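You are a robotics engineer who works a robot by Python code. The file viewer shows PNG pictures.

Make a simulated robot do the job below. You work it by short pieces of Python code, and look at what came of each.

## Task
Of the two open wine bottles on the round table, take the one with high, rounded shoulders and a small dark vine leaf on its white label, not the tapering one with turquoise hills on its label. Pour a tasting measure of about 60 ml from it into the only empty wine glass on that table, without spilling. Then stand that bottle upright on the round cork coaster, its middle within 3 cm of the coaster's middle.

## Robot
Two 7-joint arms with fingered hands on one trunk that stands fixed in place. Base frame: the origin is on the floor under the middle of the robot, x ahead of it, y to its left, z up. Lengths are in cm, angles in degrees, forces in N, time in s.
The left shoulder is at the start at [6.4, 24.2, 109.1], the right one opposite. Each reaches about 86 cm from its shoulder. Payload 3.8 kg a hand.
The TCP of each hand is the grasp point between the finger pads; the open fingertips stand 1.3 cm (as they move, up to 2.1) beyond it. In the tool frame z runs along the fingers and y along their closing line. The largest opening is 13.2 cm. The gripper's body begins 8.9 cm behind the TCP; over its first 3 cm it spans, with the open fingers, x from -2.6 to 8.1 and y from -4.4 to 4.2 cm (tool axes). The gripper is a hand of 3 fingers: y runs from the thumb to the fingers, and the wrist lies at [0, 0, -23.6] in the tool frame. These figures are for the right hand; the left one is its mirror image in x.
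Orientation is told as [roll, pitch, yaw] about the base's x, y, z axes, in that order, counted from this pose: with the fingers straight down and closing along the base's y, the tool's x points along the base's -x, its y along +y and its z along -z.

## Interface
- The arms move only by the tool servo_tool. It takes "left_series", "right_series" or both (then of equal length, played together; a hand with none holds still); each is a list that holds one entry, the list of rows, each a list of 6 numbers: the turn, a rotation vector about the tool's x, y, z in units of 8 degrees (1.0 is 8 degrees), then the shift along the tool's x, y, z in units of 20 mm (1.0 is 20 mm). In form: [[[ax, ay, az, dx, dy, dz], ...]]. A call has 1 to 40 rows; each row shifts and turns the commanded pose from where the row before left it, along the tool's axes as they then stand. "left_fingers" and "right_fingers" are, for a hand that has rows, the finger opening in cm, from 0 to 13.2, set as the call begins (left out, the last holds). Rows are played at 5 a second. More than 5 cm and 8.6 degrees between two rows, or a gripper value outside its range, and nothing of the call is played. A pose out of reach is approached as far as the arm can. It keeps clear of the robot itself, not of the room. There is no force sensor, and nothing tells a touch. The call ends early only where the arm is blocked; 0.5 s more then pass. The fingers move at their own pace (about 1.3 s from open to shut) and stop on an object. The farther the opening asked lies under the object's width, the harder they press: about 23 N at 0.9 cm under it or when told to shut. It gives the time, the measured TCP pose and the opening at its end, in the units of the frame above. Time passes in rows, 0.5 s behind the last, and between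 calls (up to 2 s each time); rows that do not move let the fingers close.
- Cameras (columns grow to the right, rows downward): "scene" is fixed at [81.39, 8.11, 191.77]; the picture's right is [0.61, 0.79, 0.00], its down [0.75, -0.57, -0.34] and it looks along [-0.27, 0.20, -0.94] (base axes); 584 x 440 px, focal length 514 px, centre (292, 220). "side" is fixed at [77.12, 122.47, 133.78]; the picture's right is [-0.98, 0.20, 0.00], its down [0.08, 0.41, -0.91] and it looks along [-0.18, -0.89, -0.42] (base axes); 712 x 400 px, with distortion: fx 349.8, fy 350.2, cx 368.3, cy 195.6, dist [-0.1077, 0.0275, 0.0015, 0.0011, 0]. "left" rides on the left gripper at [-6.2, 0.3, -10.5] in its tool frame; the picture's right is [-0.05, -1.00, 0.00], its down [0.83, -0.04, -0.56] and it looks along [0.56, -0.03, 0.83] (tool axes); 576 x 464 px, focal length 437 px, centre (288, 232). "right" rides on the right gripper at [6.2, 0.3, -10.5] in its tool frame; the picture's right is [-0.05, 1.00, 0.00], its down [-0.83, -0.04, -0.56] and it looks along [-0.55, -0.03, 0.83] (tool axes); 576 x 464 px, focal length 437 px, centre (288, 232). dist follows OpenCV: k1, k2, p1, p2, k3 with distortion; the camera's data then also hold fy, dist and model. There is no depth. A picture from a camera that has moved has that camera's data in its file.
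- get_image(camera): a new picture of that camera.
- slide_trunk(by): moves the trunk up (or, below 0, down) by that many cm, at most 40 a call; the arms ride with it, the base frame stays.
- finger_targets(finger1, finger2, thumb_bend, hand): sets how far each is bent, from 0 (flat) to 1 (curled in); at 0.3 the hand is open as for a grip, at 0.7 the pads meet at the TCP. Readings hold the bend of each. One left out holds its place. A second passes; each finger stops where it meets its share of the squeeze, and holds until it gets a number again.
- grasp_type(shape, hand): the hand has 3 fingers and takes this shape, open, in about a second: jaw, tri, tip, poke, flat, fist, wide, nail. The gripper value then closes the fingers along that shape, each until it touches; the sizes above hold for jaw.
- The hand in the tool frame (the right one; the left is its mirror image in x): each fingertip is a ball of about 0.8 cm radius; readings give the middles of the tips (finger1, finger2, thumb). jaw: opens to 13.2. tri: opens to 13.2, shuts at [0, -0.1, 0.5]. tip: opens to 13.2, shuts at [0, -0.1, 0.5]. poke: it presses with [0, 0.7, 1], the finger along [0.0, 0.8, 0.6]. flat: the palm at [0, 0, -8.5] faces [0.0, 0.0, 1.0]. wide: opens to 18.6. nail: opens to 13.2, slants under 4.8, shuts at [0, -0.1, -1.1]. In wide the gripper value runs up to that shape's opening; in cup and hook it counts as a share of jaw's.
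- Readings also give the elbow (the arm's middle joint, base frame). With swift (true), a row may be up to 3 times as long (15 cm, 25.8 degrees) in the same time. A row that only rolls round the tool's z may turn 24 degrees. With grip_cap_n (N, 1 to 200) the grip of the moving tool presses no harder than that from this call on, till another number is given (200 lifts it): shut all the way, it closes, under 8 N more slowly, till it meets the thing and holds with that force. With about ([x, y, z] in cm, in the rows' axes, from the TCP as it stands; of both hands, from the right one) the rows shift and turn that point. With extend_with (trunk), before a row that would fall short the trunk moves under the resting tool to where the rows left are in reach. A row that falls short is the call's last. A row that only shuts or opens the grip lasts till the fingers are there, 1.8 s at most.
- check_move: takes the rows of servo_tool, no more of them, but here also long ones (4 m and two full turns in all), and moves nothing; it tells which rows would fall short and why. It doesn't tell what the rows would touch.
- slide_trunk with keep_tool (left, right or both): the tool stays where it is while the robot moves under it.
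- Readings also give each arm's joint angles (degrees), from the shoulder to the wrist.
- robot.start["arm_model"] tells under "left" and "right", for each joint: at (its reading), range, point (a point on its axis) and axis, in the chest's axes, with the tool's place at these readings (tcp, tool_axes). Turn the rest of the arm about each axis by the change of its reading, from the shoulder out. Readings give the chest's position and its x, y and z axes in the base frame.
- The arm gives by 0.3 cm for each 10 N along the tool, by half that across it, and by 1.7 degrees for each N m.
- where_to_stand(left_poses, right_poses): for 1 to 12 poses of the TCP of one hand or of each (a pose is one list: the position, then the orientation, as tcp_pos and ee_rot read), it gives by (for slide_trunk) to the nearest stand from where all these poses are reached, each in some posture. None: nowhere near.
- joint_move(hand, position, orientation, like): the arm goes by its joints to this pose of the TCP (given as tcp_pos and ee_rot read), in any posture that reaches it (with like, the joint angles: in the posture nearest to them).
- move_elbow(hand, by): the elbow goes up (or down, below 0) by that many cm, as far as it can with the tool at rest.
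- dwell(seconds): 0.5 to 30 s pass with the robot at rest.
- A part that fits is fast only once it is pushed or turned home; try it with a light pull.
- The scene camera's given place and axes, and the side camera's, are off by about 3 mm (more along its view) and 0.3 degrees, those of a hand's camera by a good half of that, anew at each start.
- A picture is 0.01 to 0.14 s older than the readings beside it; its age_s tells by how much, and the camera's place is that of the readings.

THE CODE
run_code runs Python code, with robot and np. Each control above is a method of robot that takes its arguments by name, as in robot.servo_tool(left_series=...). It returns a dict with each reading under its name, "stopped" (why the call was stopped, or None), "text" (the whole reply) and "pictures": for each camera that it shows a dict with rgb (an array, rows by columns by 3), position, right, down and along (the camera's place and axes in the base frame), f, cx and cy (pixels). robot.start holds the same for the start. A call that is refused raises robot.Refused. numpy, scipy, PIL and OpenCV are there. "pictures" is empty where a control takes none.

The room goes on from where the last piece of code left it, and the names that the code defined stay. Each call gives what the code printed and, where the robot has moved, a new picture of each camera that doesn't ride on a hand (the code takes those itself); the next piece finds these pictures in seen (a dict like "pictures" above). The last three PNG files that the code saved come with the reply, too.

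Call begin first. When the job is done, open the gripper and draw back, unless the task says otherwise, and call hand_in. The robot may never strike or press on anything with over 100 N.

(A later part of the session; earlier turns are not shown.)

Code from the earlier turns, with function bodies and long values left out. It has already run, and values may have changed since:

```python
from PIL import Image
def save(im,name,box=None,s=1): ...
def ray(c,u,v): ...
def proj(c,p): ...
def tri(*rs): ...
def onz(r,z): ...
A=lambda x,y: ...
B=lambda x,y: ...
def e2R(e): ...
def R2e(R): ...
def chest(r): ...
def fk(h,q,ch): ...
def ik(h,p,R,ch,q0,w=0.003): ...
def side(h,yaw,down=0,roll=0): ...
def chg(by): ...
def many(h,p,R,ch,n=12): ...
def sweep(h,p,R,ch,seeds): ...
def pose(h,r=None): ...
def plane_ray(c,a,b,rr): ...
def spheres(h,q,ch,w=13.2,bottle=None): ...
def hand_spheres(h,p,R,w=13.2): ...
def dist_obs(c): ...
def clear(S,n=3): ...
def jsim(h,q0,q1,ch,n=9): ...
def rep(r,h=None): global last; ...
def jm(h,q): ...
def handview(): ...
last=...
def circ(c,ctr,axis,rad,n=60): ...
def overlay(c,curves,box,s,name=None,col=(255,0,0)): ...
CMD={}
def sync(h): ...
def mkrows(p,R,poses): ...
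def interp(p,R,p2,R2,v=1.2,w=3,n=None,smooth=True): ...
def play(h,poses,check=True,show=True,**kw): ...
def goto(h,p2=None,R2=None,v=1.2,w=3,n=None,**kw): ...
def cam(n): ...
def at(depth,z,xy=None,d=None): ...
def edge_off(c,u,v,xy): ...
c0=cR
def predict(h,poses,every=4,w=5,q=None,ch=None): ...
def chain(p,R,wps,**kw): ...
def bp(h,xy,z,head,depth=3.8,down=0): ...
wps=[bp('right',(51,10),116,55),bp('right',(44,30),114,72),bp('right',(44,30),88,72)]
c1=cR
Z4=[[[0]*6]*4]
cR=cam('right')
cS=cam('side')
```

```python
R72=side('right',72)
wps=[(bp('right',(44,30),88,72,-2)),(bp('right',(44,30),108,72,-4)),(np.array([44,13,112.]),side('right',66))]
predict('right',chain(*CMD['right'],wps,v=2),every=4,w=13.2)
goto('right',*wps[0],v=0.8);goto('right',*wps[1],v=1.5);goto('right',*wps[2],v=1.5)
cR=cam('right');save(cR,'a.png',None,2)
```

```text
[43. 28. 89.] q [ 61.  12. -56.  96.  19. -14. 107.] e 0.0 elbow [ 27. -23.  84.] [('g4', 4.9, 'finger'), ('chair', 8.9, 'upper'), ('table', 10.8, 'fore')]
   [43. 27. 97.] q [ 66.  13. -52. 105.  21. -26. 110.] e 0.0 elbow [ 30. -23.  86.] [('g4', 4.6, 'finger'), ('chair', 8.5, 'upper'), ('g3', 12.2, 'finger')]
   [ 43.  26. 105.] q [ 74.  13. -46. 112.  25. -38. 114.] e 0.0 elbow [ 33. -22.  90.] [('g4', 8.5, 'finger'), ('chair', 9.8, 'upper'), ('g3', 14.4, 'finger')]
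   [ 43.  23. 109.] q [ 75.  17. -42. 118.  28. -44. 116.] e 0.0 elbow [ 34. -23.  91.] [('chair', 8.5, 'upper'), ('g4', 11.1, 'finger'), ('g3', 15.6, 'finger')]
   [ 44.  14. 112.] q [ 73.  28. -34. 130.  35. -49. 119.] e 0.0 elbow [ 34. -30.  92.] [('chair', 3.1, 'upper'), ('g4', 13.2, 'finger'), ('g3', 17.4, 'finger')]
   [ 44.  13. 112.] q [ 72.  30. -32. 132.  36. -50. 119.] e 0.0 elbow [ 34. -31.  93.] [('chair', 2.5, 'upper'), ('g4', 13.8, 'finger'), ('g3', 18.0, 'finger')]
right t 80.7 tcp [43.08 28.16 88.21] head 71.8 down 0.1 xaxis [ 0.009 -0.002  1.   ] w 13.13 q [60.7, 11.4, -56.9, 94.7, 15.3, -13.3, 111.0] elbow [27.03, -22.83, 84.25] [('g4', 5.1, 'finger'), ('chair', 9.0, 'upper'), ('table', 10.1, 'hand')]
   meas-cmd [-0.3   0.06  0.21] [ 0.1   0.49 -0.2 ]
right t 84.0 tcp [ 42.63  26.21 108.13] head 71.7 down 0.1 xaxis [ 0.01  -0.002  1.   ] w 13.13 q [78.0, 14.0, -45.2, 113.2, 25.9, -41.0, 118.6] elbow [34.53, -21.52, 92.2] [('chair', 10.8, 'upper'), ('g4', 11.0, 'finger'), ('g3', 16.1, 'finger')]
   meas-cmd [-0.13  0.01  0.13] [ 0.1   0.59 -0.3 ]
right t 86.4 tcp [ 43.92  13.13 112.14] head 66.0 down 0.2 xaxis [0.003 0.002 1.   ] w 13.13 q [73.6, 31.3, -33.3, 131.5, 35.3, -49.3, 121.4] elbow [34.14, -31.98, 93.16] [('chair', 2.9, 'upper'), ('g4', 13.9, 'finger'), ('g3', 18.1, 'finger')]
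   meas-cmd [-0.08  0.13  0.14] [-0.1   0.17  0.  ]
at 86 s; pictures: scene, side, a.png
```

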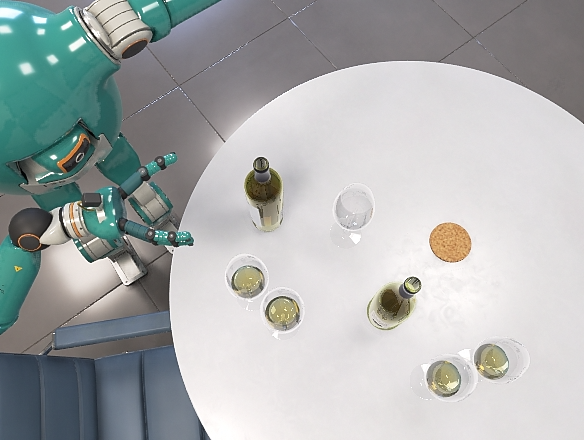

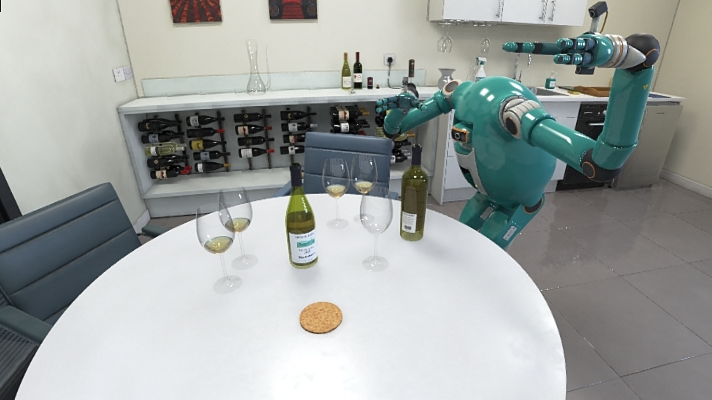

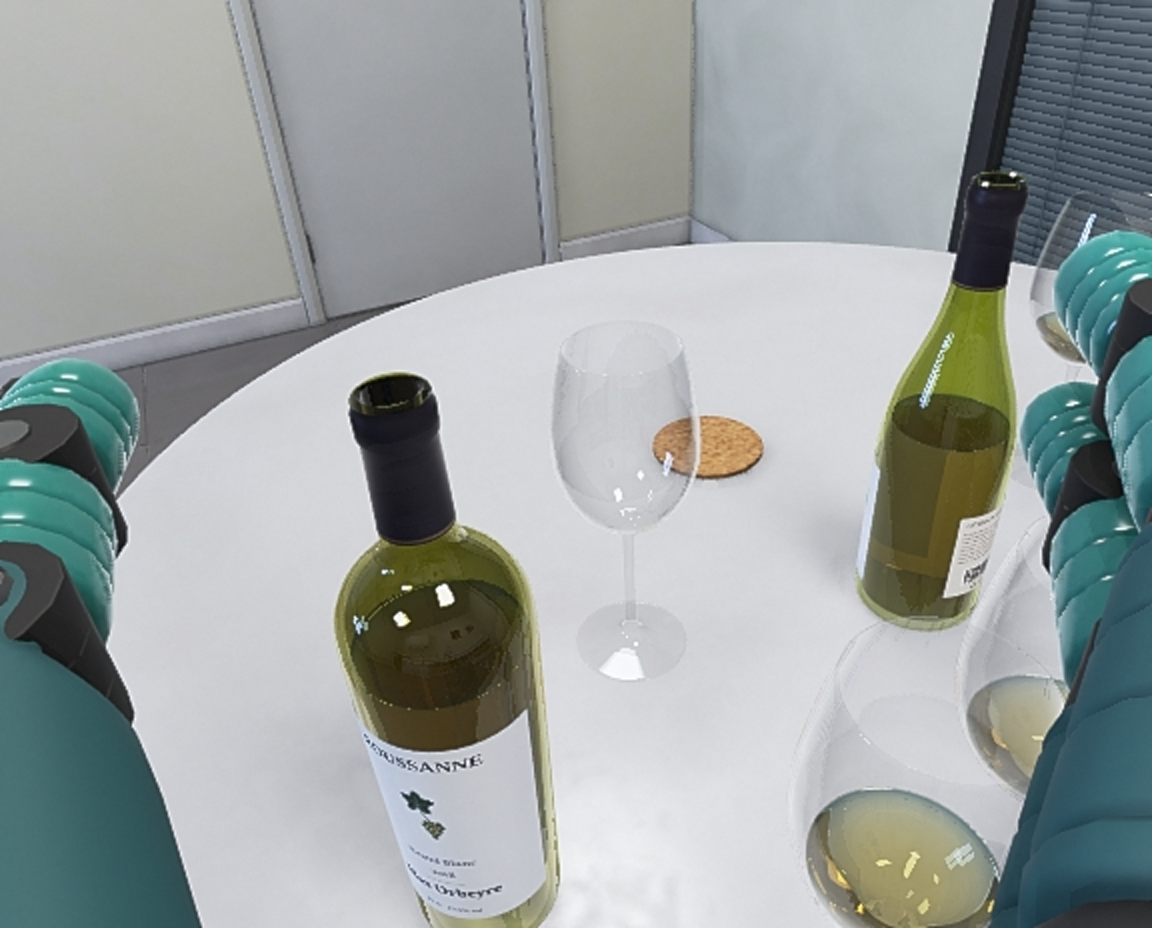

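```python
cR1=cR
rep(robot.move_elbow(hand='right',by=8),'right')
cC=cam('scene');cS=cam('side')
print(tri(ray(cR1,391/2,394/2),ray(cS,340+384/5,120+128/5)),tri(ray(cR1,391/2,394/2),ray(cC,261,164)))
print('empty foot',tri(ray(cR1,632/2,641/2),B(978,718)),tri(ray(cR1,632/2,641/2),A(437,218)),onz(ray(cR1,632/2,641/2),73.9))
print('empty rim',tri(ray(cR1,622/2,348/2),B(985,343)),tri(ray(cR1,622/2,348/2),A(471,114)))
print('coaster',onz(ray(cR1,708/2,445/2),74.2))
S=np.array([44.0,30.2])
sync('left')
wps=[bp('left',S,112,-45,-20),bp('left',S,86.3,-45,-10),bp('left',S,86.3,-45,4.3)]
predict('left',chain(*CMD['left'],wps,v=2),every=3,w=13.2);
```

```text
right t 87.5 tcp [ 43.92  13.15 112.12] head 66.0 down 0.2 xaxis [0.003 0.002 1.   ] w 13.13 q [85.2, 45.0, -47.6, 132.0, 24.5, -39.6, 145.2] elbow [36.41, -36.3, 101.36] [('chair', 9.3, 'upper'), ('g4', 13.8, 'finger'), ('g3', 18.0, 'finger')]
(array([ 44.09,  29.8 , 104.26]), [0.02, 0.02]) (array([ 44.14,  29.21, 104.48]), [0.14, 0.14])
empty foot (array([58.96, 42.5 , 74.14]), [0.14, 0.14]) (array([58.69, 41.6 , 75.11]), [0.02, 0.02]) [59.2  42.69 73.9 ]
empty rim (array([58.56, 41.77, 97.15]), [0.07, 0.07]) (array([58.69, 41.71, 97.13]), [0.08, 0.08])
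coaster [76.68 61.39 74.2 ]
   [ 35.  63. 129.] q [  3.  72.  93.  95. 101. -74.  74.] e 0.0 elbow [  3.  56. 103.] [('table', 26.7, 'upper'), ('empty', 38.1, 'finger'), ('g4', 45.9, 'upper')]
   [ 34.  58. 125.] q [  5.  65.  91. 101. 109. -78.  71.] e 0.0 elbow [ 3. 55. 99.] [('table', 23.2, 'upper'), ('empty', 35.1, 'finger'), ('g4', 45.6, 'upper')]
   [ 33.  53. 121.] q [  8.  57.  88. 107. 117. -82.  68.] e 0.0 elbow [ 3. 53. 94.] [('table', 19.6, 'upper'), ('empty', 32.3, 'finger'), ('g4', 42.2, 'finger')]
   [ 31.  49. 116.] q [ 10.  49.  85. 113. 123. -86.  64.] e 0.0 elbow [ 3. 50. 90.] [('table', 16.6, 'upper'), ('empty', 27.3, 'finger'), ('g4', 38.9, 'finger')]
   [ 30.  45. 113.] q [ 12.  43.  82. 116. 128. -89.  61.] e 0.0 elbow [ 3. 48. 88.] [('table', 14.7, 'upper'), ('empty', 24.0, 'finger'), ('g4', 37.0, 'finger')]
   [ 31.  44. 109.] q [ 12.  38.  79. 118. 126. -91.  58.] e 0.0 elbow [ 3. 46. 86.] [('table', 13.4, 'upper'), ('empty', 21.2, 'finger'), ('g4', 34.8, 'finger')]
   [ 32.  42. 104.] q [ 13.  29.  74. 120. 121. -92.  50.] e 0.0 elbow [ 2. 42. 82.] [('table', 12.1, 'upper'), ('empty', 16.9, 'finger'), ('g4', 31.1, 'finger')]
   [34. 40. 97.] q [ 14.  20.  68. 119. 115. -94.  40.] e 0.0 elbow [ 2. 37. 80.] [('table', 10.4, 'fore'), ('empty', 13.5, 'finger'), ('g4', 27.8, 'finger')]
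   [36. 38. 91.] q [ 14.  13.  63. 115. 109. -95.  29.] e 0.0 elbow [ 2. 33. 78.] [('table', 7.9, 'fore'), ('empty', 11.5, 'finger'), ('g4', 25.4, 'finger')]
   [37. 37. 86.] q [ 15.   9.  60. 110. 105. -95.  22.] e 0.0 elbow [ 3. 31. 78.] [('table', 5.4, 'fore'), ('empty', 10.3, 'finger'), ('g4', 23.8, 'finger')]
   [40. 34. 86.] q [ 18.   6.  56. 113.  99. -92.  23.] e 0.0 elbow [ 5. 29. 77.] [('table', 4.1, 'fore'), ('empty', 7.2, 'finger'), ('g4', 19.0, 'finger')]
   [45. 29. 86.] q [ 23.   2.  49. 114.  91. -87.  24.] e 0.0 elbow [ 7. 27. 77.] [('table', 2.7, 'fore'), ('empty', 5.3, 'finger'), ('g4', 12.8, 'finger')]
   [47. 27. 86.] q [ 25.   1.  47. 114.  87. -85.  24.] e 0.0 elbow [ 8. 26. 77.] [('table', 2.3, 'fore'), ('empty', 5.6, 'finger'), ('g4', 10.0, 'finger')]
at 88 s; pictures: scene, side
```

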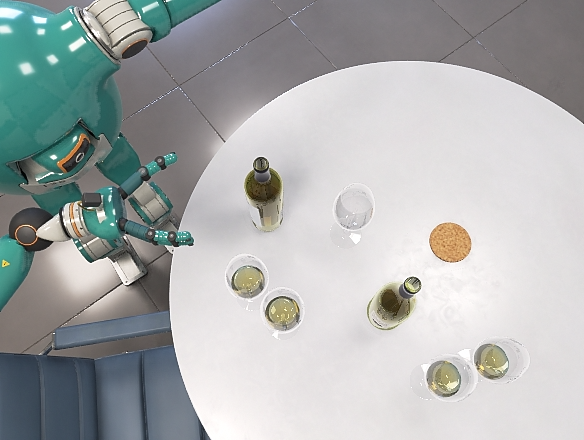

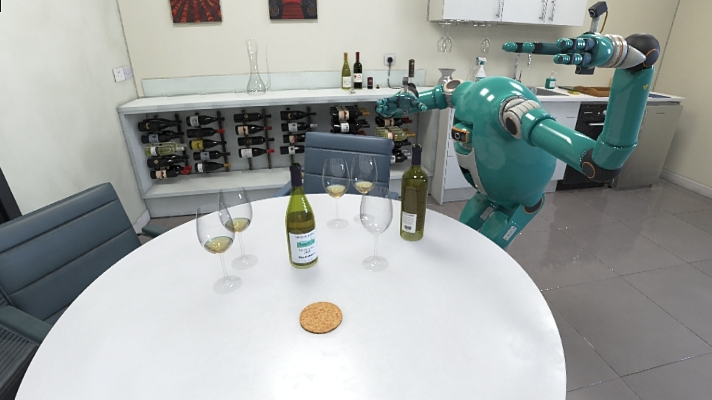

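```python
S=np.array([44.1,29.9])
goto('left',*bp('left',S,110,-45,-20),v=1.8,w=4)
rep(robot.move_elbow(hand='left',by=12),'left')
wps=[bp('left',S,86.3,-45,-10),bp('left',S,86.3,-45,4.3)]
predict('left',chain(*CMD['left'],wps,v=2),every=3,w=13.2);
```

```text
left t 91.5 tcp [ 30.02  43.91 110.02] head -45.1 down -0.4 xaxis [ 0.009 -0.001 -1.   ] w 13.17 q [11.3, 38.7, 80.0, 117.7, 127.9, -90.3, 57.3] elbow [2.2, 46.52, 86.18] [('table', 14.0, 'upper'), ('empty', 22.1, 'finger'), ('g4', 35.6, 'finger')]
   meas-cmd [ 0.06 -0.13  0.02] [-0.07 -0.49 -0.1 ]
left t 93.2 tcp [ 29.99  43.98 110.21] head -45.1 down -0.2 xaxis [ 0.005 -0.    -1.   ] w 13.17 q [-25.4, 48.7, 70.7, 117.0, 154.2, -65.3, 27.2] elbow [-12.11, 49.68, 98.11] [('empty', 22.2, 'finger'), ('table', 29.8, 'fore'), ('g4', 35.6, 'finger')]
   [ 31.  43. 106.] q [-23.  46.  63. 118. 150. -64.  23.] e 0.0 elbow [-12.  49.  96.] [('empty', 18.6, 'finger'), ('table', 26.3, 'fore'), ('g4', 32.6, 'finger')]
   [33. 41. 99.] q [-19.  42.  52. 118. 145. -61.  17.] e 0.0 elbow [-11.  47.  93.] [('empty', 14.6, 'finger'), ('table', 20.6, 'fore'), ('g4', 29.0, 'finger')]
   [35. 39. 93.] q [-15.  38.  41. 116. 139. -60.  10.] e 0.0 elbow [-10.  46.  90.] [('empty', 12.2, 'finger'), ('table', 14.2, 'fore'), ('g4', 26.1, 'finger')]
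   [37. 37. 87.] q [-11.  35.  34. 111. 135. -60.   4.] e 0.0 elbow [-8. 44. 88.] [('table', 9.1, 'fore'), ('empty', 10.5, 'finger'), ('g4', 24.0, 'finger')]
   [39. 35. 86.] q [ -7.  35.  29. 112. 131. -56.   5.] e 0.0 elbow [-7. 44. 86.] [('table', 7.9, 'fore'), ('empty', 8.3, 'finger'), ('g4', 20.7, 'finger')]
   [44. 30. 86.] q [ -1.  36.  21. 114. 125. -47.   9.] e 0.0 elbow [-3. 44. 85.] [('empty', 5.6, 'finger'), ('table', 7.3, 'fore'), ('g4', 14.5, 'finger')]
   [47. 27. 86.] q [  5.  37.  14. 113. 120. -41.  13.] e 0.0 elbow [ 1. 44. 84.] [('empty', 5.8, 'finger'), ('table', 6.6, 'fore'), ('g4', 9.8, 'finger')]
at 93 s; pictures: scene, side
```

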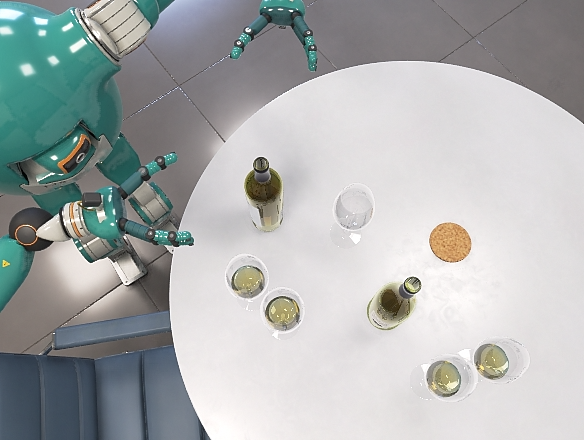

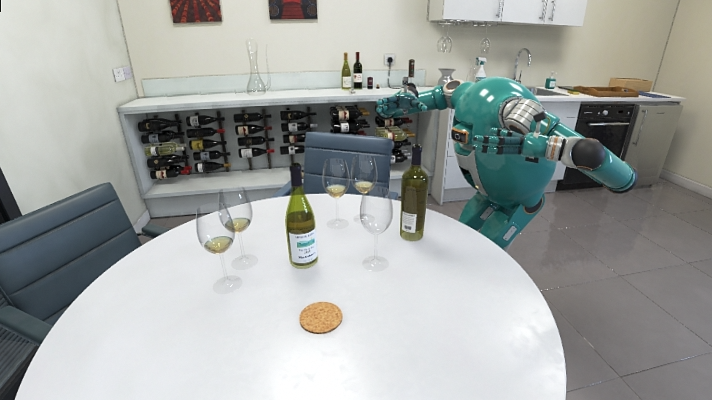

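```python
goto('left',*wps[0],v=1.4)
cL=cam('left');save(cL,'a.png',None,2)
a=np.linspace(0,1,2)
overlay(cL,[circ(cL,[*S,z],[0,0,1],3.9) for z in [74,80,86,92]],(0,0,576,464),2,'b.png');
```

```text
left t 97.3 tcp [37.09 36.9  86.38] head -45.2 down -0.2 xaxis [ 0.005 -0.001 -1.   ] w 13.17 q [-5.5, 28.7, 36.8, 110.0, 126.8, -66.1, 8.3] elbow [-6.64, 41.5, 84.31] [('table', 7.6, 'fore'), ('empty', 10.0, 'finger'), ('g4', 23.4, 'finger')]
   meas-cmd [ 0.06 -0.07  0.08] [-0.05 -0.3  -0.2 ]
at 97 s; pictures: scene, side, a.png, b.png
```

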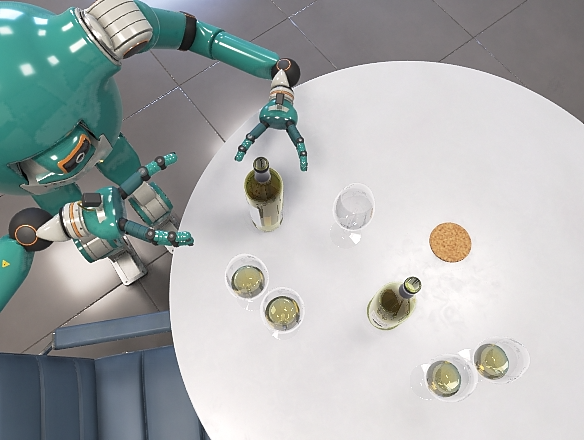

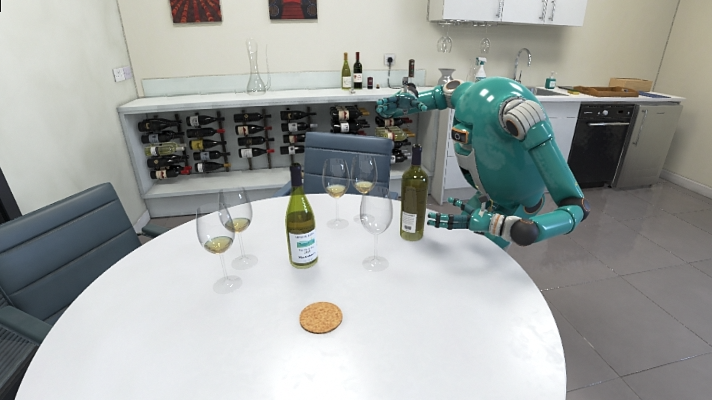

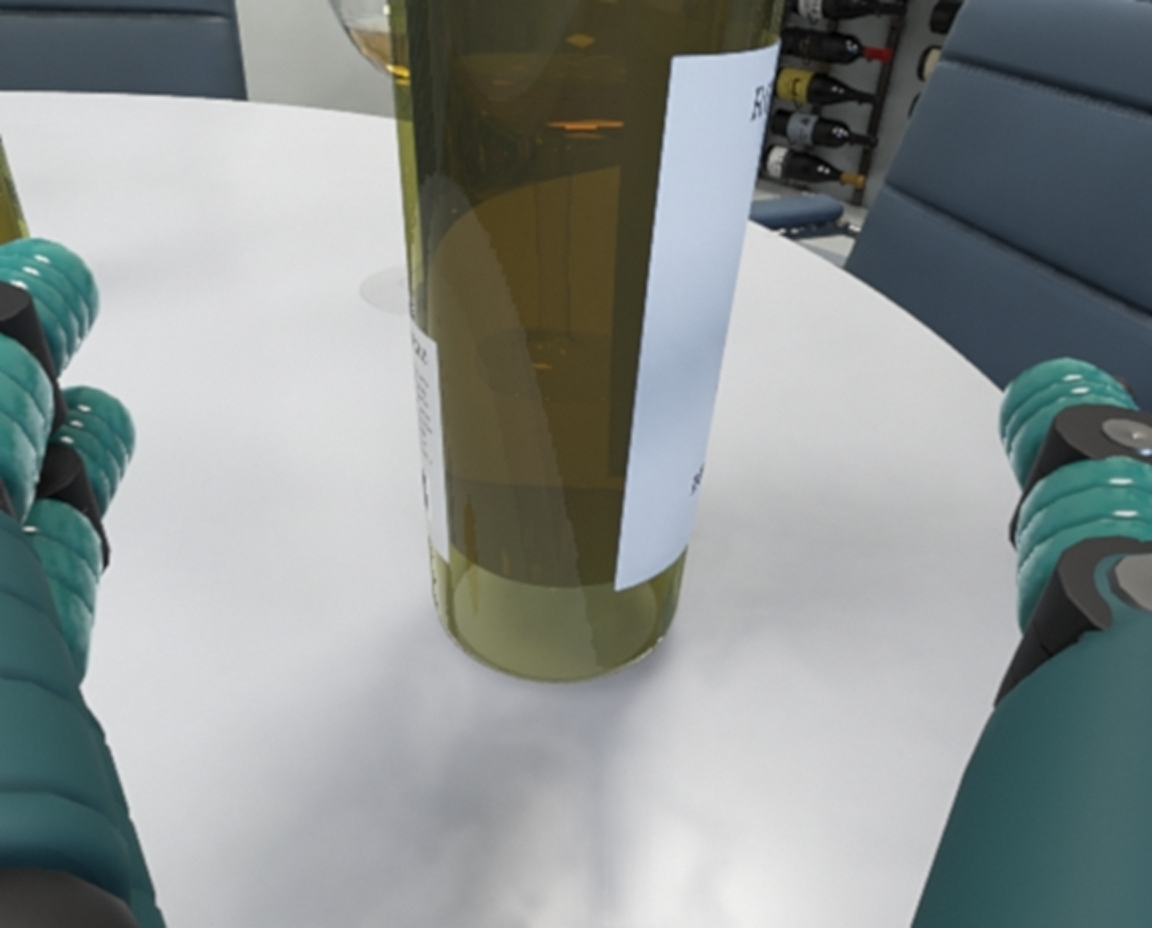

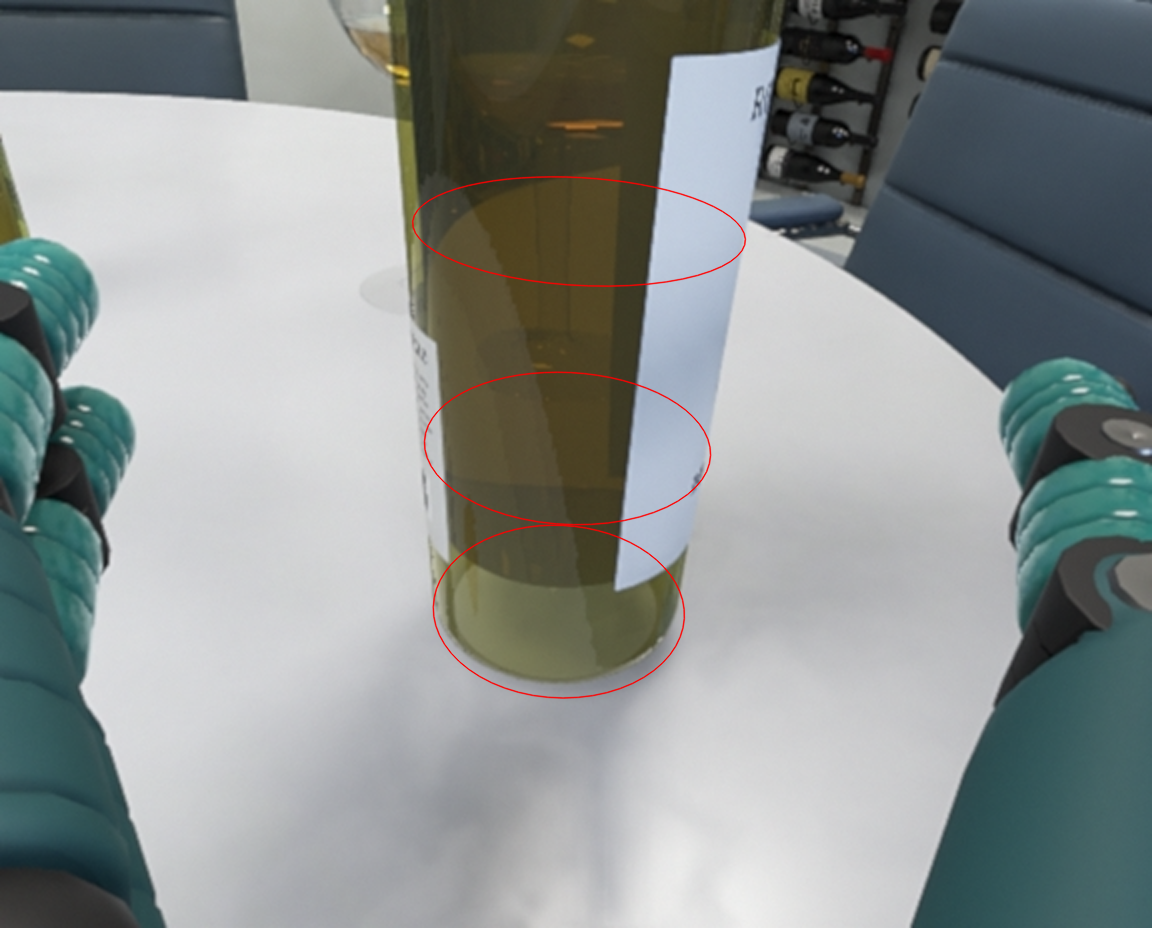

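```python
S=np.array([44.2,29.95])
goto('left',*bp('left',S,86.3,-45,2),v=1.0)
goto('left',*bp('left',S,86.3,-45,4.2),v=0.5)
cL=cam('left');cR=cam('right');save(cR,'a.png',(0,160,330,464),3)
overlay(cL,[circ(cL,[*S,z],[0,0,1],3.9) for z in [84,86,88]],(0,0,576,464),1.5,'b.png');
save(cam('scene'),'c.png',(200,110,340,250),6)
```

```text
left t 100.2 tcp [45.58 28.46 86.39] head -45.2 down -0.3 xaxis [ 0.007  0.    -1.   ] w 13.17 q [5.3, 29.7, 22.1, 113.3, 114.0, -51.0, 15.8] elbow [-0.51, 41.27, 82.56] [('empty', 5.4, 'finger'), ('table', 5.8, 'fore'), ('g4', 11.9, 'finger')]
   meas-cmd [-0.03 -0.08  0.09] [ 0.  -0.4 -0.2]
left t 101.7 tcp [47.06 26.97 86.36] head -45.2 down -0.2 xaxis [ 0.005  0.    -1.   ] w 13.17 q [7.6, 29.7, 19.4, 113.3, 111.3, -48.6, 17.5] elbow [1.02, 40.88, 81.87] [('table', 5.5, 'fore'), ('empty', 5.8, 'finger'), ('g4', 9.9, 'finger')]
   meas-cmd [-0.11 -0.01  0.06] [ 0.02 -0.3  -0.2 ]
at 102 s; pictures: scene, side, a.png, b.png, c.png
```

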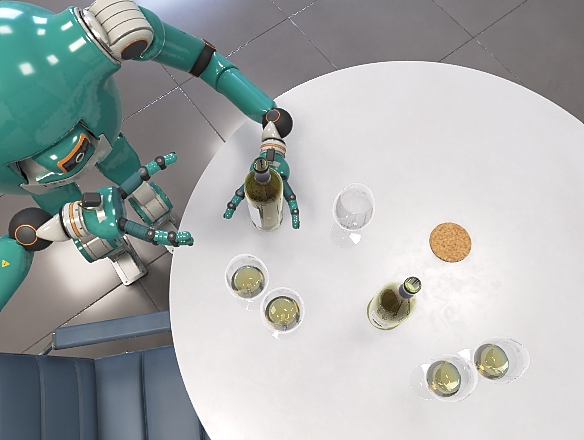

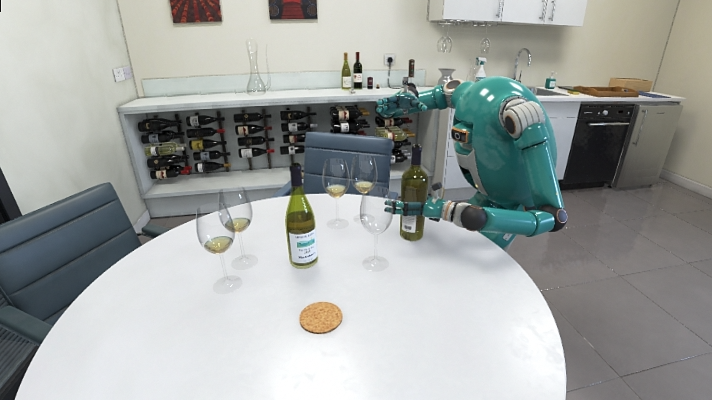

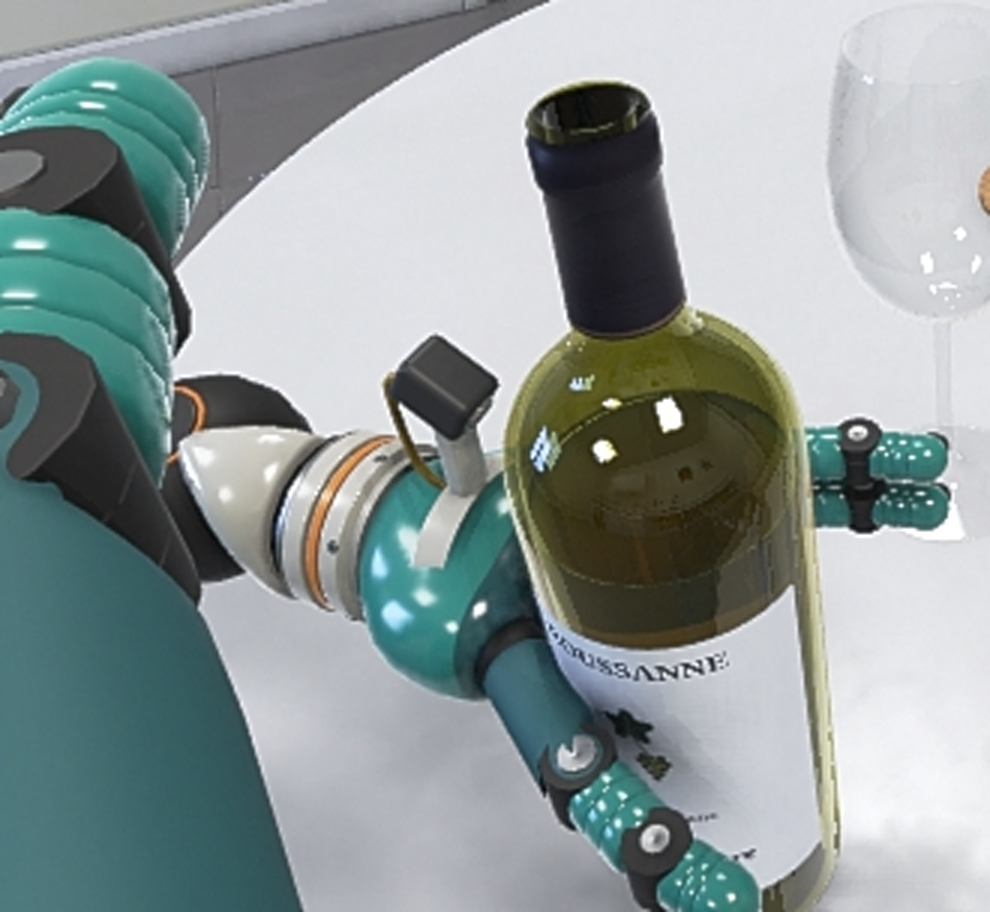

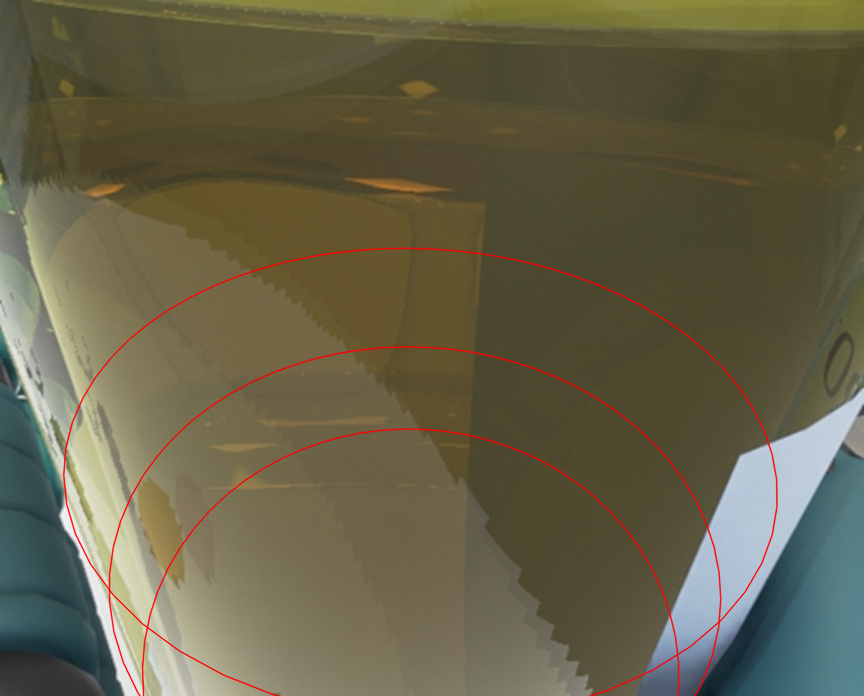

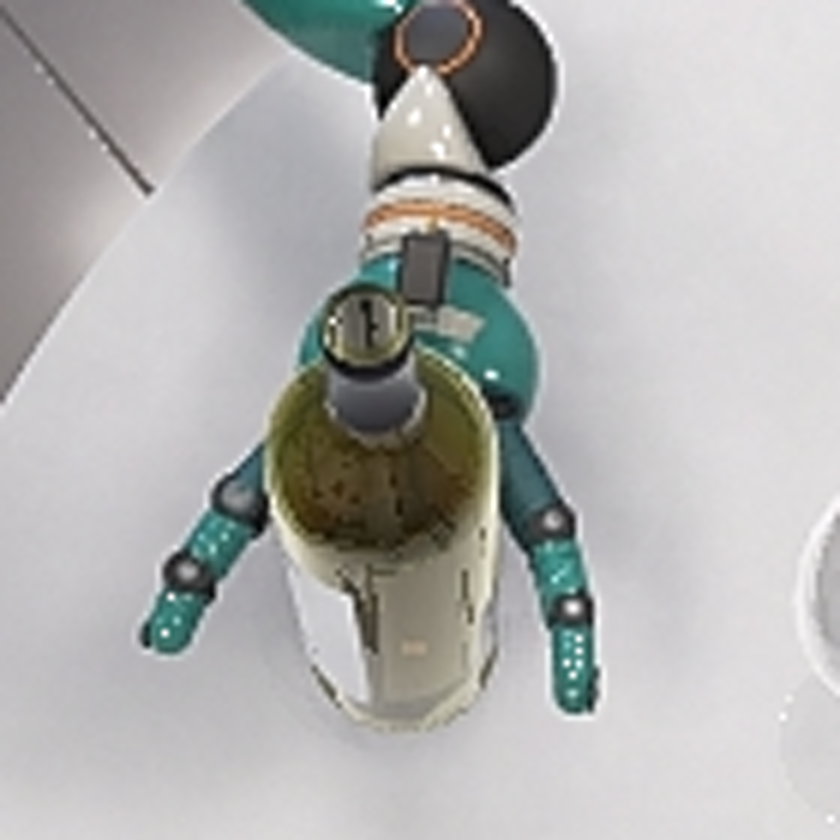

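```python
r=robot.servo_tool(left_series=[[[0]*6]*4],left_fingers=8);rep(r,'left')
r=robot.servo_tool(left_series=[[[0]*6]*8],left_fingers=0);rep(r,'left');print(r['left_bend'],r['left_fingertips'])
cL0=cam('left');cR0=cam('right');poseL0=pose('left')
goto('left',*bp('left',S,90,-45,4.2),v=0.4)
robot.dwell(seconds=1)
cL=cam('left');cR=cam('right')
Image.fromarray(np.hstack([cL0['rgb'],cL['rgb']])).save('a.png')
Image.fromarray(np.hstack([overlay(c,[],(60,100,360,464),2) for c in (cR0,cR)])).save('b.png')
print(last['left_bend'],last['left_fingertips'])
```

```text
left t 104.4 tcp [47.12 27.02 86.44] head -45.0 down -0.3 xaxis [ 0.007 -0.    -1.   ] w 7.91 q [7.7, 29.8, 19.4, 113.2, 111.3, -48.6, 17.5] elbow [1.15, 41.02, 82.21] [('table', 5.6, 'fore'), ('empty', 7.8, 'finger'), ('g4', 9.1, 'finger')]
left t 107.2 tcp [47.13 26.97 86.49] head -45.1 down -0.3 xaxis [ 0.007 -0.    -1.   ] w 4.7 q [7.8, 29.8, 19.5, 113.1, 111.4, -48.7, 17.5] elbow [1.15, 41.02, 82.21] [('table', 5.6, 'fore'), ('empty', 7.7, 'finger'), ('g4', 8.8, 'finger')]
[0.6, 0.61, 0.51] [[-1.21, 2.41, 0.47], [1.13, 2.3, 0.47], [0.01, -3.87, 0.31]]
left t 109.8 tcp [47.2 26.9 90.3] head -45.0 down -0.4 xaxis [ 0.004 -0.006 -1.   ] w 4.07 q [8.0, 33.4, 20.7, 117.8, 110.0, -46.1, 25.2] elbow [1.35, 42.62, 83.02] [('table', 7.6, 'fore'), ('empty', 7.6, 'finger'), ('g4', 8.5, 'finger')]
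   meas-cmd [ 0.03 -0.08  0.3 ] [-0.33 -0.23 -0.  ]
[0.64, 0.65, 0.53] [[-1.22, 1.88, 0.34], [1.24, 1.75, 0.36], [0.01, -3.39, 0.3]]
at 111 s; pictures: scene, side, a.png, b.png
```

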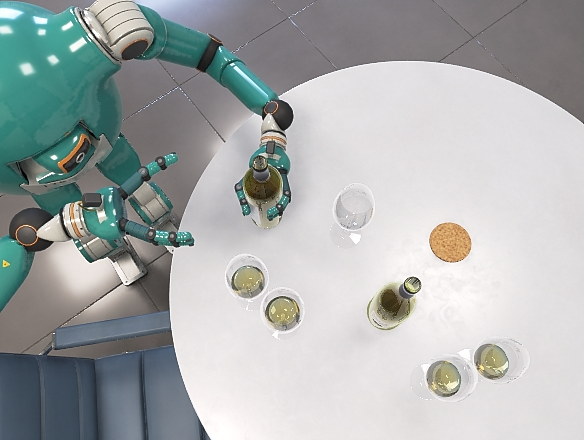

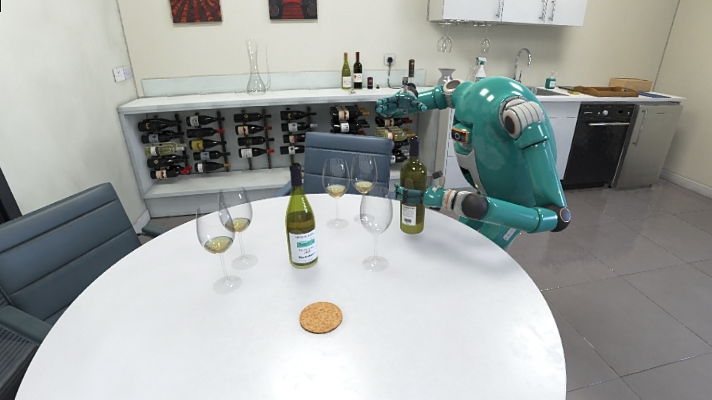

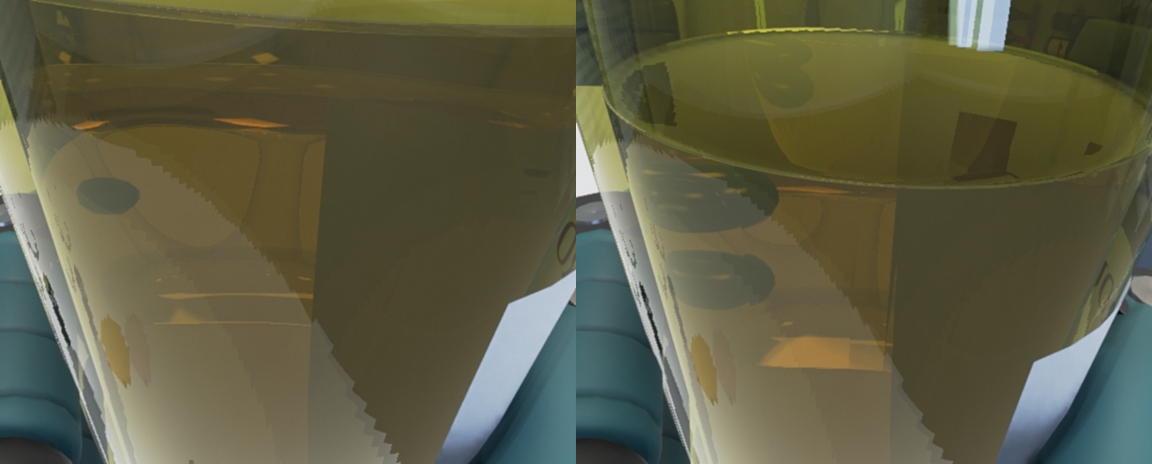

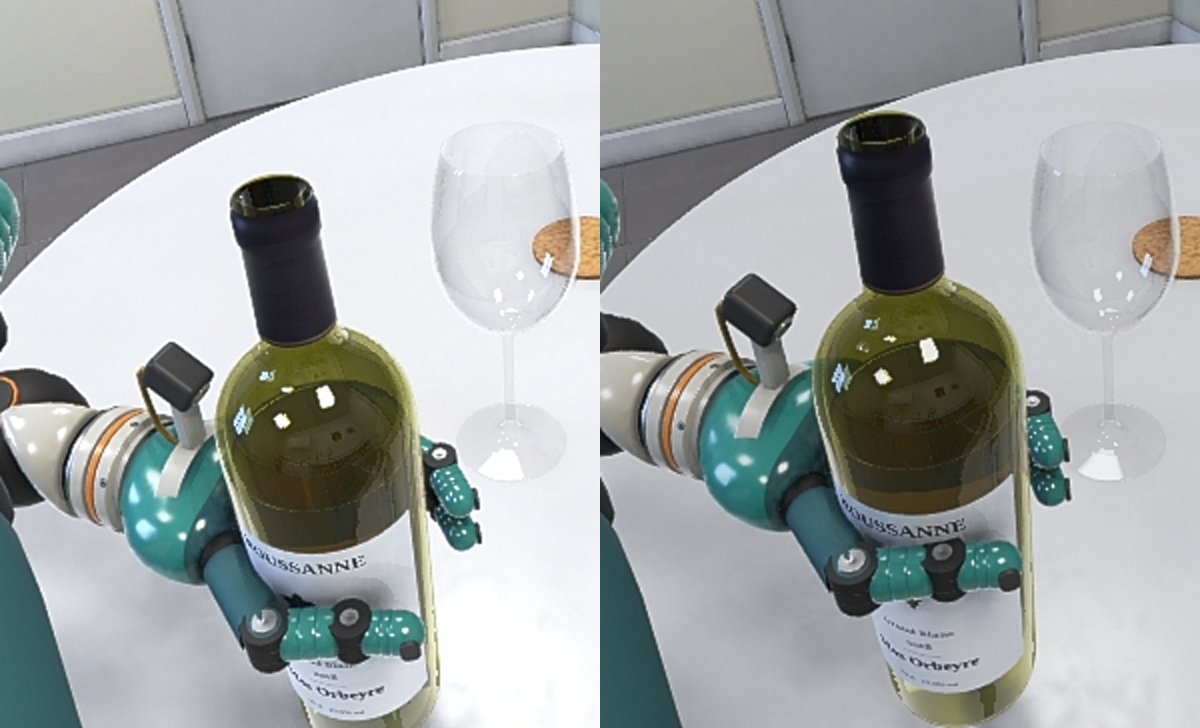

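```python
goto('left',*bp('left',S,87.6,-45,4.2),v=0.5)
for z in [87.2,86.9,86.6,86.4]:
    goto('left',*bp('left',S,z,-45,4.2),n=2)
    p,R=pose('left')
    if p[2]-z>0.55: break
cR=cam('right');save(cR,'a.png',(60,100,360,464),2)
```

```text
left t 112.3 tcp [47.33 27.   87.72] head -45.0 down -0.1 xaxis [ 0.002  0.    -1.   ] w 4.03 q [7.8, 31.2, 19.8, 115.0, 110.6, -47.6, 20.6] elbow [1.1, 41.57, 82.21] [('table', 6.4, 'fore'), ('empty', 7.6, 'finger'), ('g4', 8.6, 'finger')]
   meas-cmd [0.16 0.02 0.12] [ 0.01 -0.1  -0.  ]
left t 112.9 tcp [47.18 26.98 87.71] head -45.1 down 0.4 xaxis [-0.     0.009 -1.   ] w 4.03 q [7.7, 31.4, 19.7, 115.0, 110.4, -47.6, 20.7] elbow [1.07, 41.61, 82.38] [('table', 6.6, 'fore'), ('empty', 7.8, 'finger'), ('g4', 8.7, 'finger')]
   meas-cmd [ 0.01 -0.    0.51] [ 0.5  0.  -0.1]
left t 113.7 tcp [47.15 27.   87.69] head -45.0 down 0.5 xaxis [-0.003  0.01  -1.   ] w 4.03 q [7.7, 31.7, 19.6, 115.0, 110.2, -47.5, 20.9] elbow [1.21, 42.16, 82.52] [('table', 6.7, 'fore'), ('empty', 7.8, 'finger'), ('g4', 8.7, 'finger')]
   meas-cmd [-0.02  0.02  0.79] [0.57 0.19 0.  ]
at 114 s; pictures: scene, side, a.png
```

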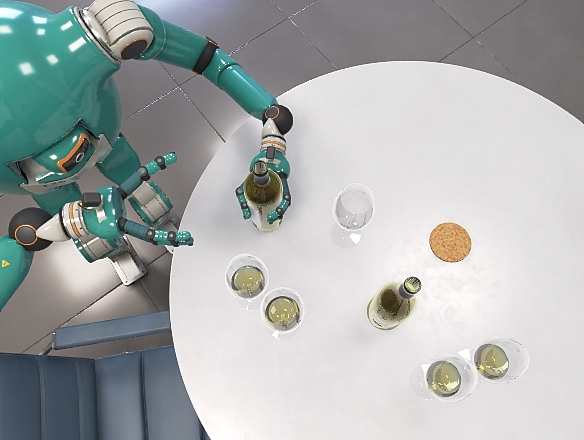

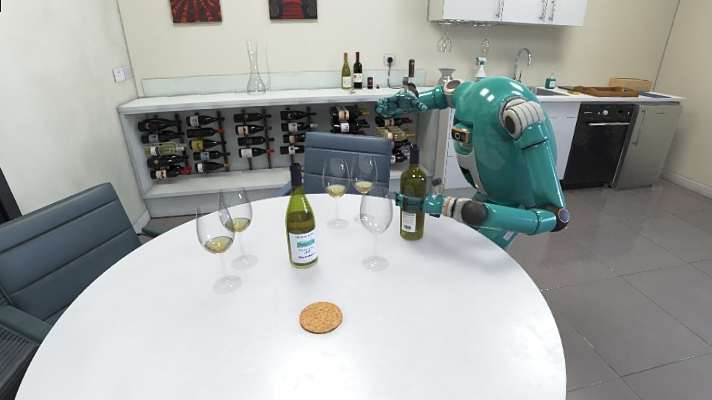

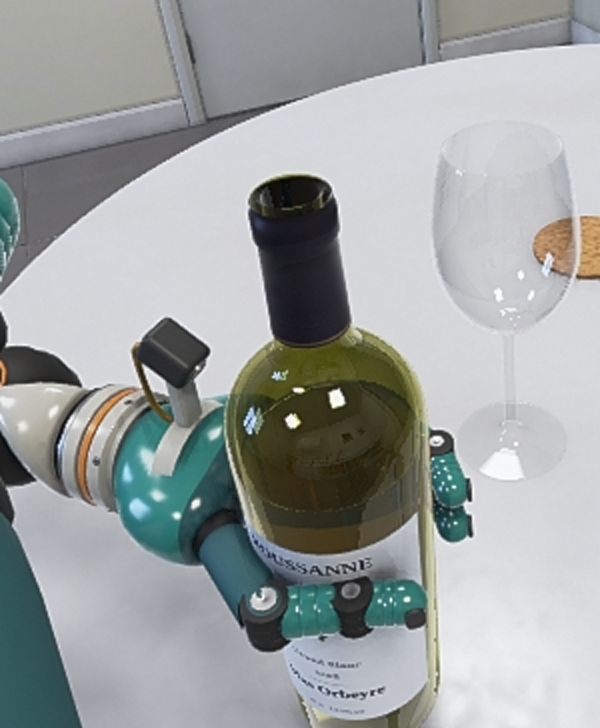

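```python
goto('left',*bp('left',S,87.3,-45,4.2),n=2)
rep(robot.servo_tool(left_series=Z4,left_fingers=5.5),'left')
rep(robot.servo_tool(left_series=Z4,left_fingers=9),'left')
goto('left',*bp('left',S,86.0,-45,3.7),v=0.5)
cR=cam('right');cL=cam('left');cS=cam('side')
overlay(cR,[circ(cR,[*S,z],[0,0,1],rr) for z,rr in [(104.2,1.45),(92,3.9),(86,3.9)]],(100,160,320,464),3,'a.png');
overlay(cL,[circ(cL,[*S,z],[0,0,1],3.9) for z in [84,86,88]],(0,0,576,464),1.5,'b.png');
```

```text
left t 114.3 tcp [47.17 26.97 87.71] head -44.9 down 0.7 xaxis [-0.005  0.011 -1.   ] w 4.02 q [7.7, 31.7, 19.6, 115.2, 110.1, -47.4, 21.2] elbow [1.21, 42.16, 82.52] [('table', 6.6, 'fore'), ('empty', 7.8, 'finger'), ('g4', 8.6, 'finger')]
   meas-cmd [ 0.   -0.01  0.41] [0.64 0.28 0.1 ]
left t 120.1 tcp [47.12 26.92 87.48] head -45.0 down 0.1 xaxis [ 0.001  0.003 -1.   ] w 6.21 q [7.6, 31.0, 19.7, 114.8, 110.5, -47.7, 20.1] elbow [0.9, 41.65, 82.23] [('table', 6.5, 'fore'), ('empty', 7.8, 'finger'), ('g4', 8.9, 'finger')]
left t 121.7 tcp [47.11 26.9  87.54] head -44.9 down 0.1 xaxis [ 0.002  0.005 -1.   ] w 9.11 q [7.7, 31.0, 19.7, 114.7, 110.5, -47.7, 20.0] elbow [0.9, 41.65, 82.23] [('table', 6.4, 'fore'), ('empty', 7.7, 'finger'), ('g4', 9.2, 'finger')]
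left t 122.6 tcp [46.83 27.39 86.21] head -45.0 down 0.1 xaxis [ 0.002  0.003 -1.   ] w 9.0 q [7.2, 29.7, 19.9, 113.0, 111.6, -49.2, 17.0] elbow [0.37, 41.12, 82.18] [('table', 5.6, 'fore'), ('empty', 7.7, 'finger'), ('g4', 9.6, 'finger')]
   meas-cmd [0.01 0.06 0.21] [ 0.18 -0.09 -0.  ]
at 123 s; pictures: scene, side, a.png, b.png
```

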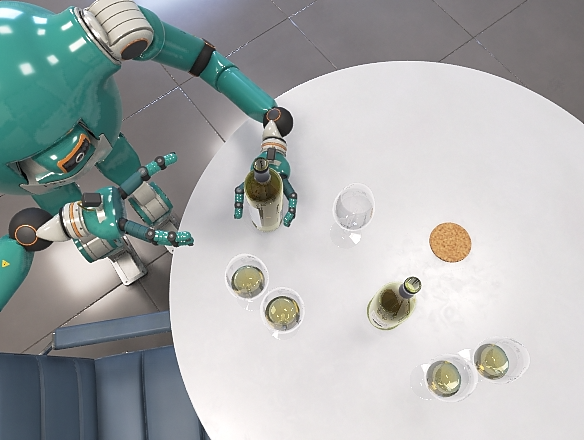

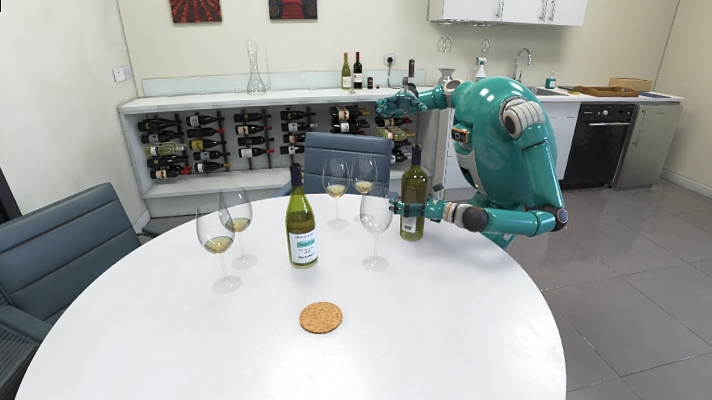

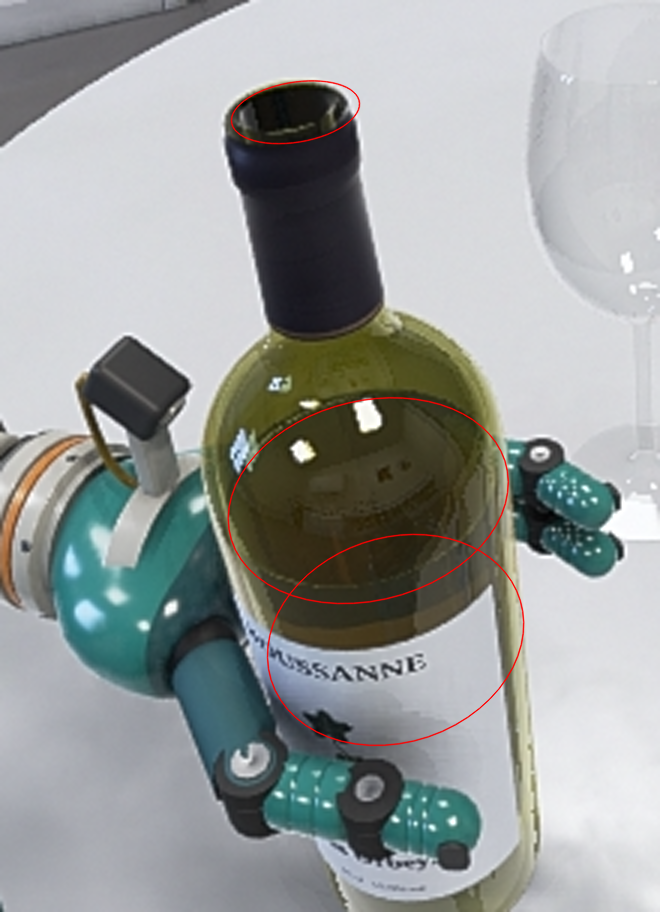

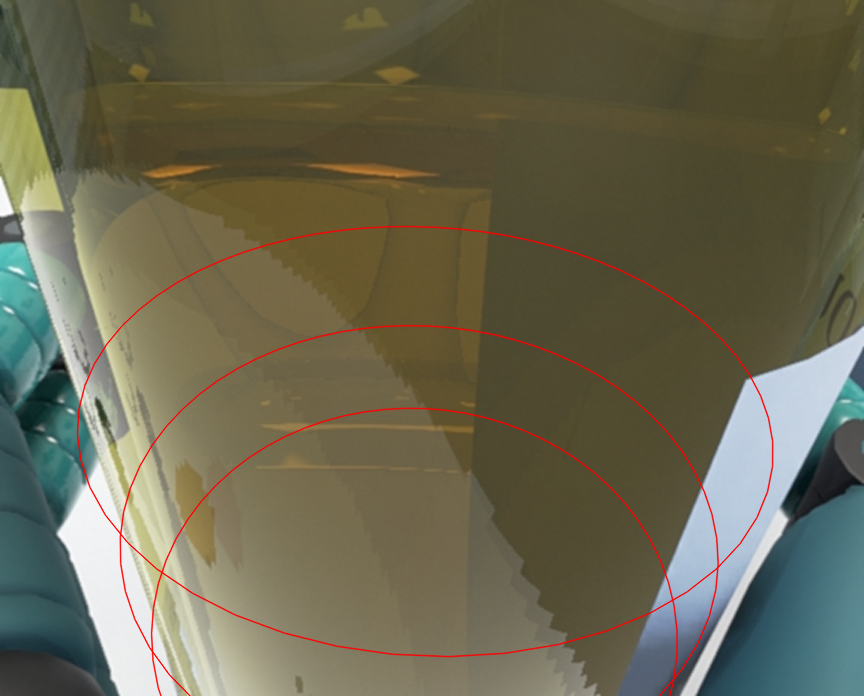

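```python
goto('left',*bp('left',S,85.8,-45,3.5),n=2)
r=robot.servo_tool(left_series=[[[0]*6]*10],left_fingers=0);rep(r,'left');print(r['left_bend'],r['left_fingertips'])
cL0=cam('left');cR0=cam('right');poseL0=pose('left')
goto('left',*bp('left',S,89.5,-45,3.5),v=0.4)
robot.dwell(seconds=1)
cL=cam('left');cR=cam('right')
Image.fromarray(np.hstack([cL0['rgb'],cL['rgb']])).save('a.png')
Image.fromarray(np.hstack([overlay(c,[],(60,100,360,464),2) for c in (cR0,cR)])).save('b.png')
print(last['left_bend'],last['left_fingertips'])
```

```text
left t 123.3 tcp [46.64 27.39 86.02] head -45.2 down 0.1 xaxis [ 0.002  0.005 -1.   ] w 9.0 q [7.1, 29.5, 20.1, 112.7, 111.9, -49.6, 16.4] elbow [0.53, 40.97, 82.11] [('table', 5.5, 'fore'), ('empty', 7.6, 'finger'), ('g4', 9.8, 'finger')]
   meas-cmd [-0.03 -0.09  0.22] [ 0.27 -0.13 -0.2 ]
left t 127.9 tcp [46.78 27.36 85.97] head -45.1 down 0.1 xaxis [ 0.001  0.003 -1.   ] w 4.17 q [7.1, 29.4, 20.0, 112.8, 111.7, -49.4, 16.5] elbow [0.56, 40.74, 81.81] [('table', 5.5, 'fore'), ('empty', 7.8, 'finger'), ('g4', 9.2, 'finger')]
[0.65, 0.65, 0.52] [[-1.25, 1.71, 0.28], [1.16, 1.72, 0.3], [0.01, -3.39, 0.24]]
left t 130.2 tcp [46.85 27.48 89.56] head -45.0 down -0.3 xaxis [ 0.002 -0.005 -1.   ] w 4.14 q [6.9, 32.8, 21.5, 117.4, 111.0, -47.2, 23.7] elbow [0.89, 42.59, 82.89] [('table', 7.7, 'fore'), ('empty', 7.8, 'finger'), ('g4', 9.4, 'finger')]
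   meas-cmd [0.18 0.   0.06] [-0.28 -0.1  -0.  ]
[0.65, 0.65, 0.52] [[-1.15, 1.9, 0.3], [1.16, 1.72, 0.3], [-0.02, -3.39, 0.2]]
at 131 s; pictures: scene, side, a.png, b.png
```

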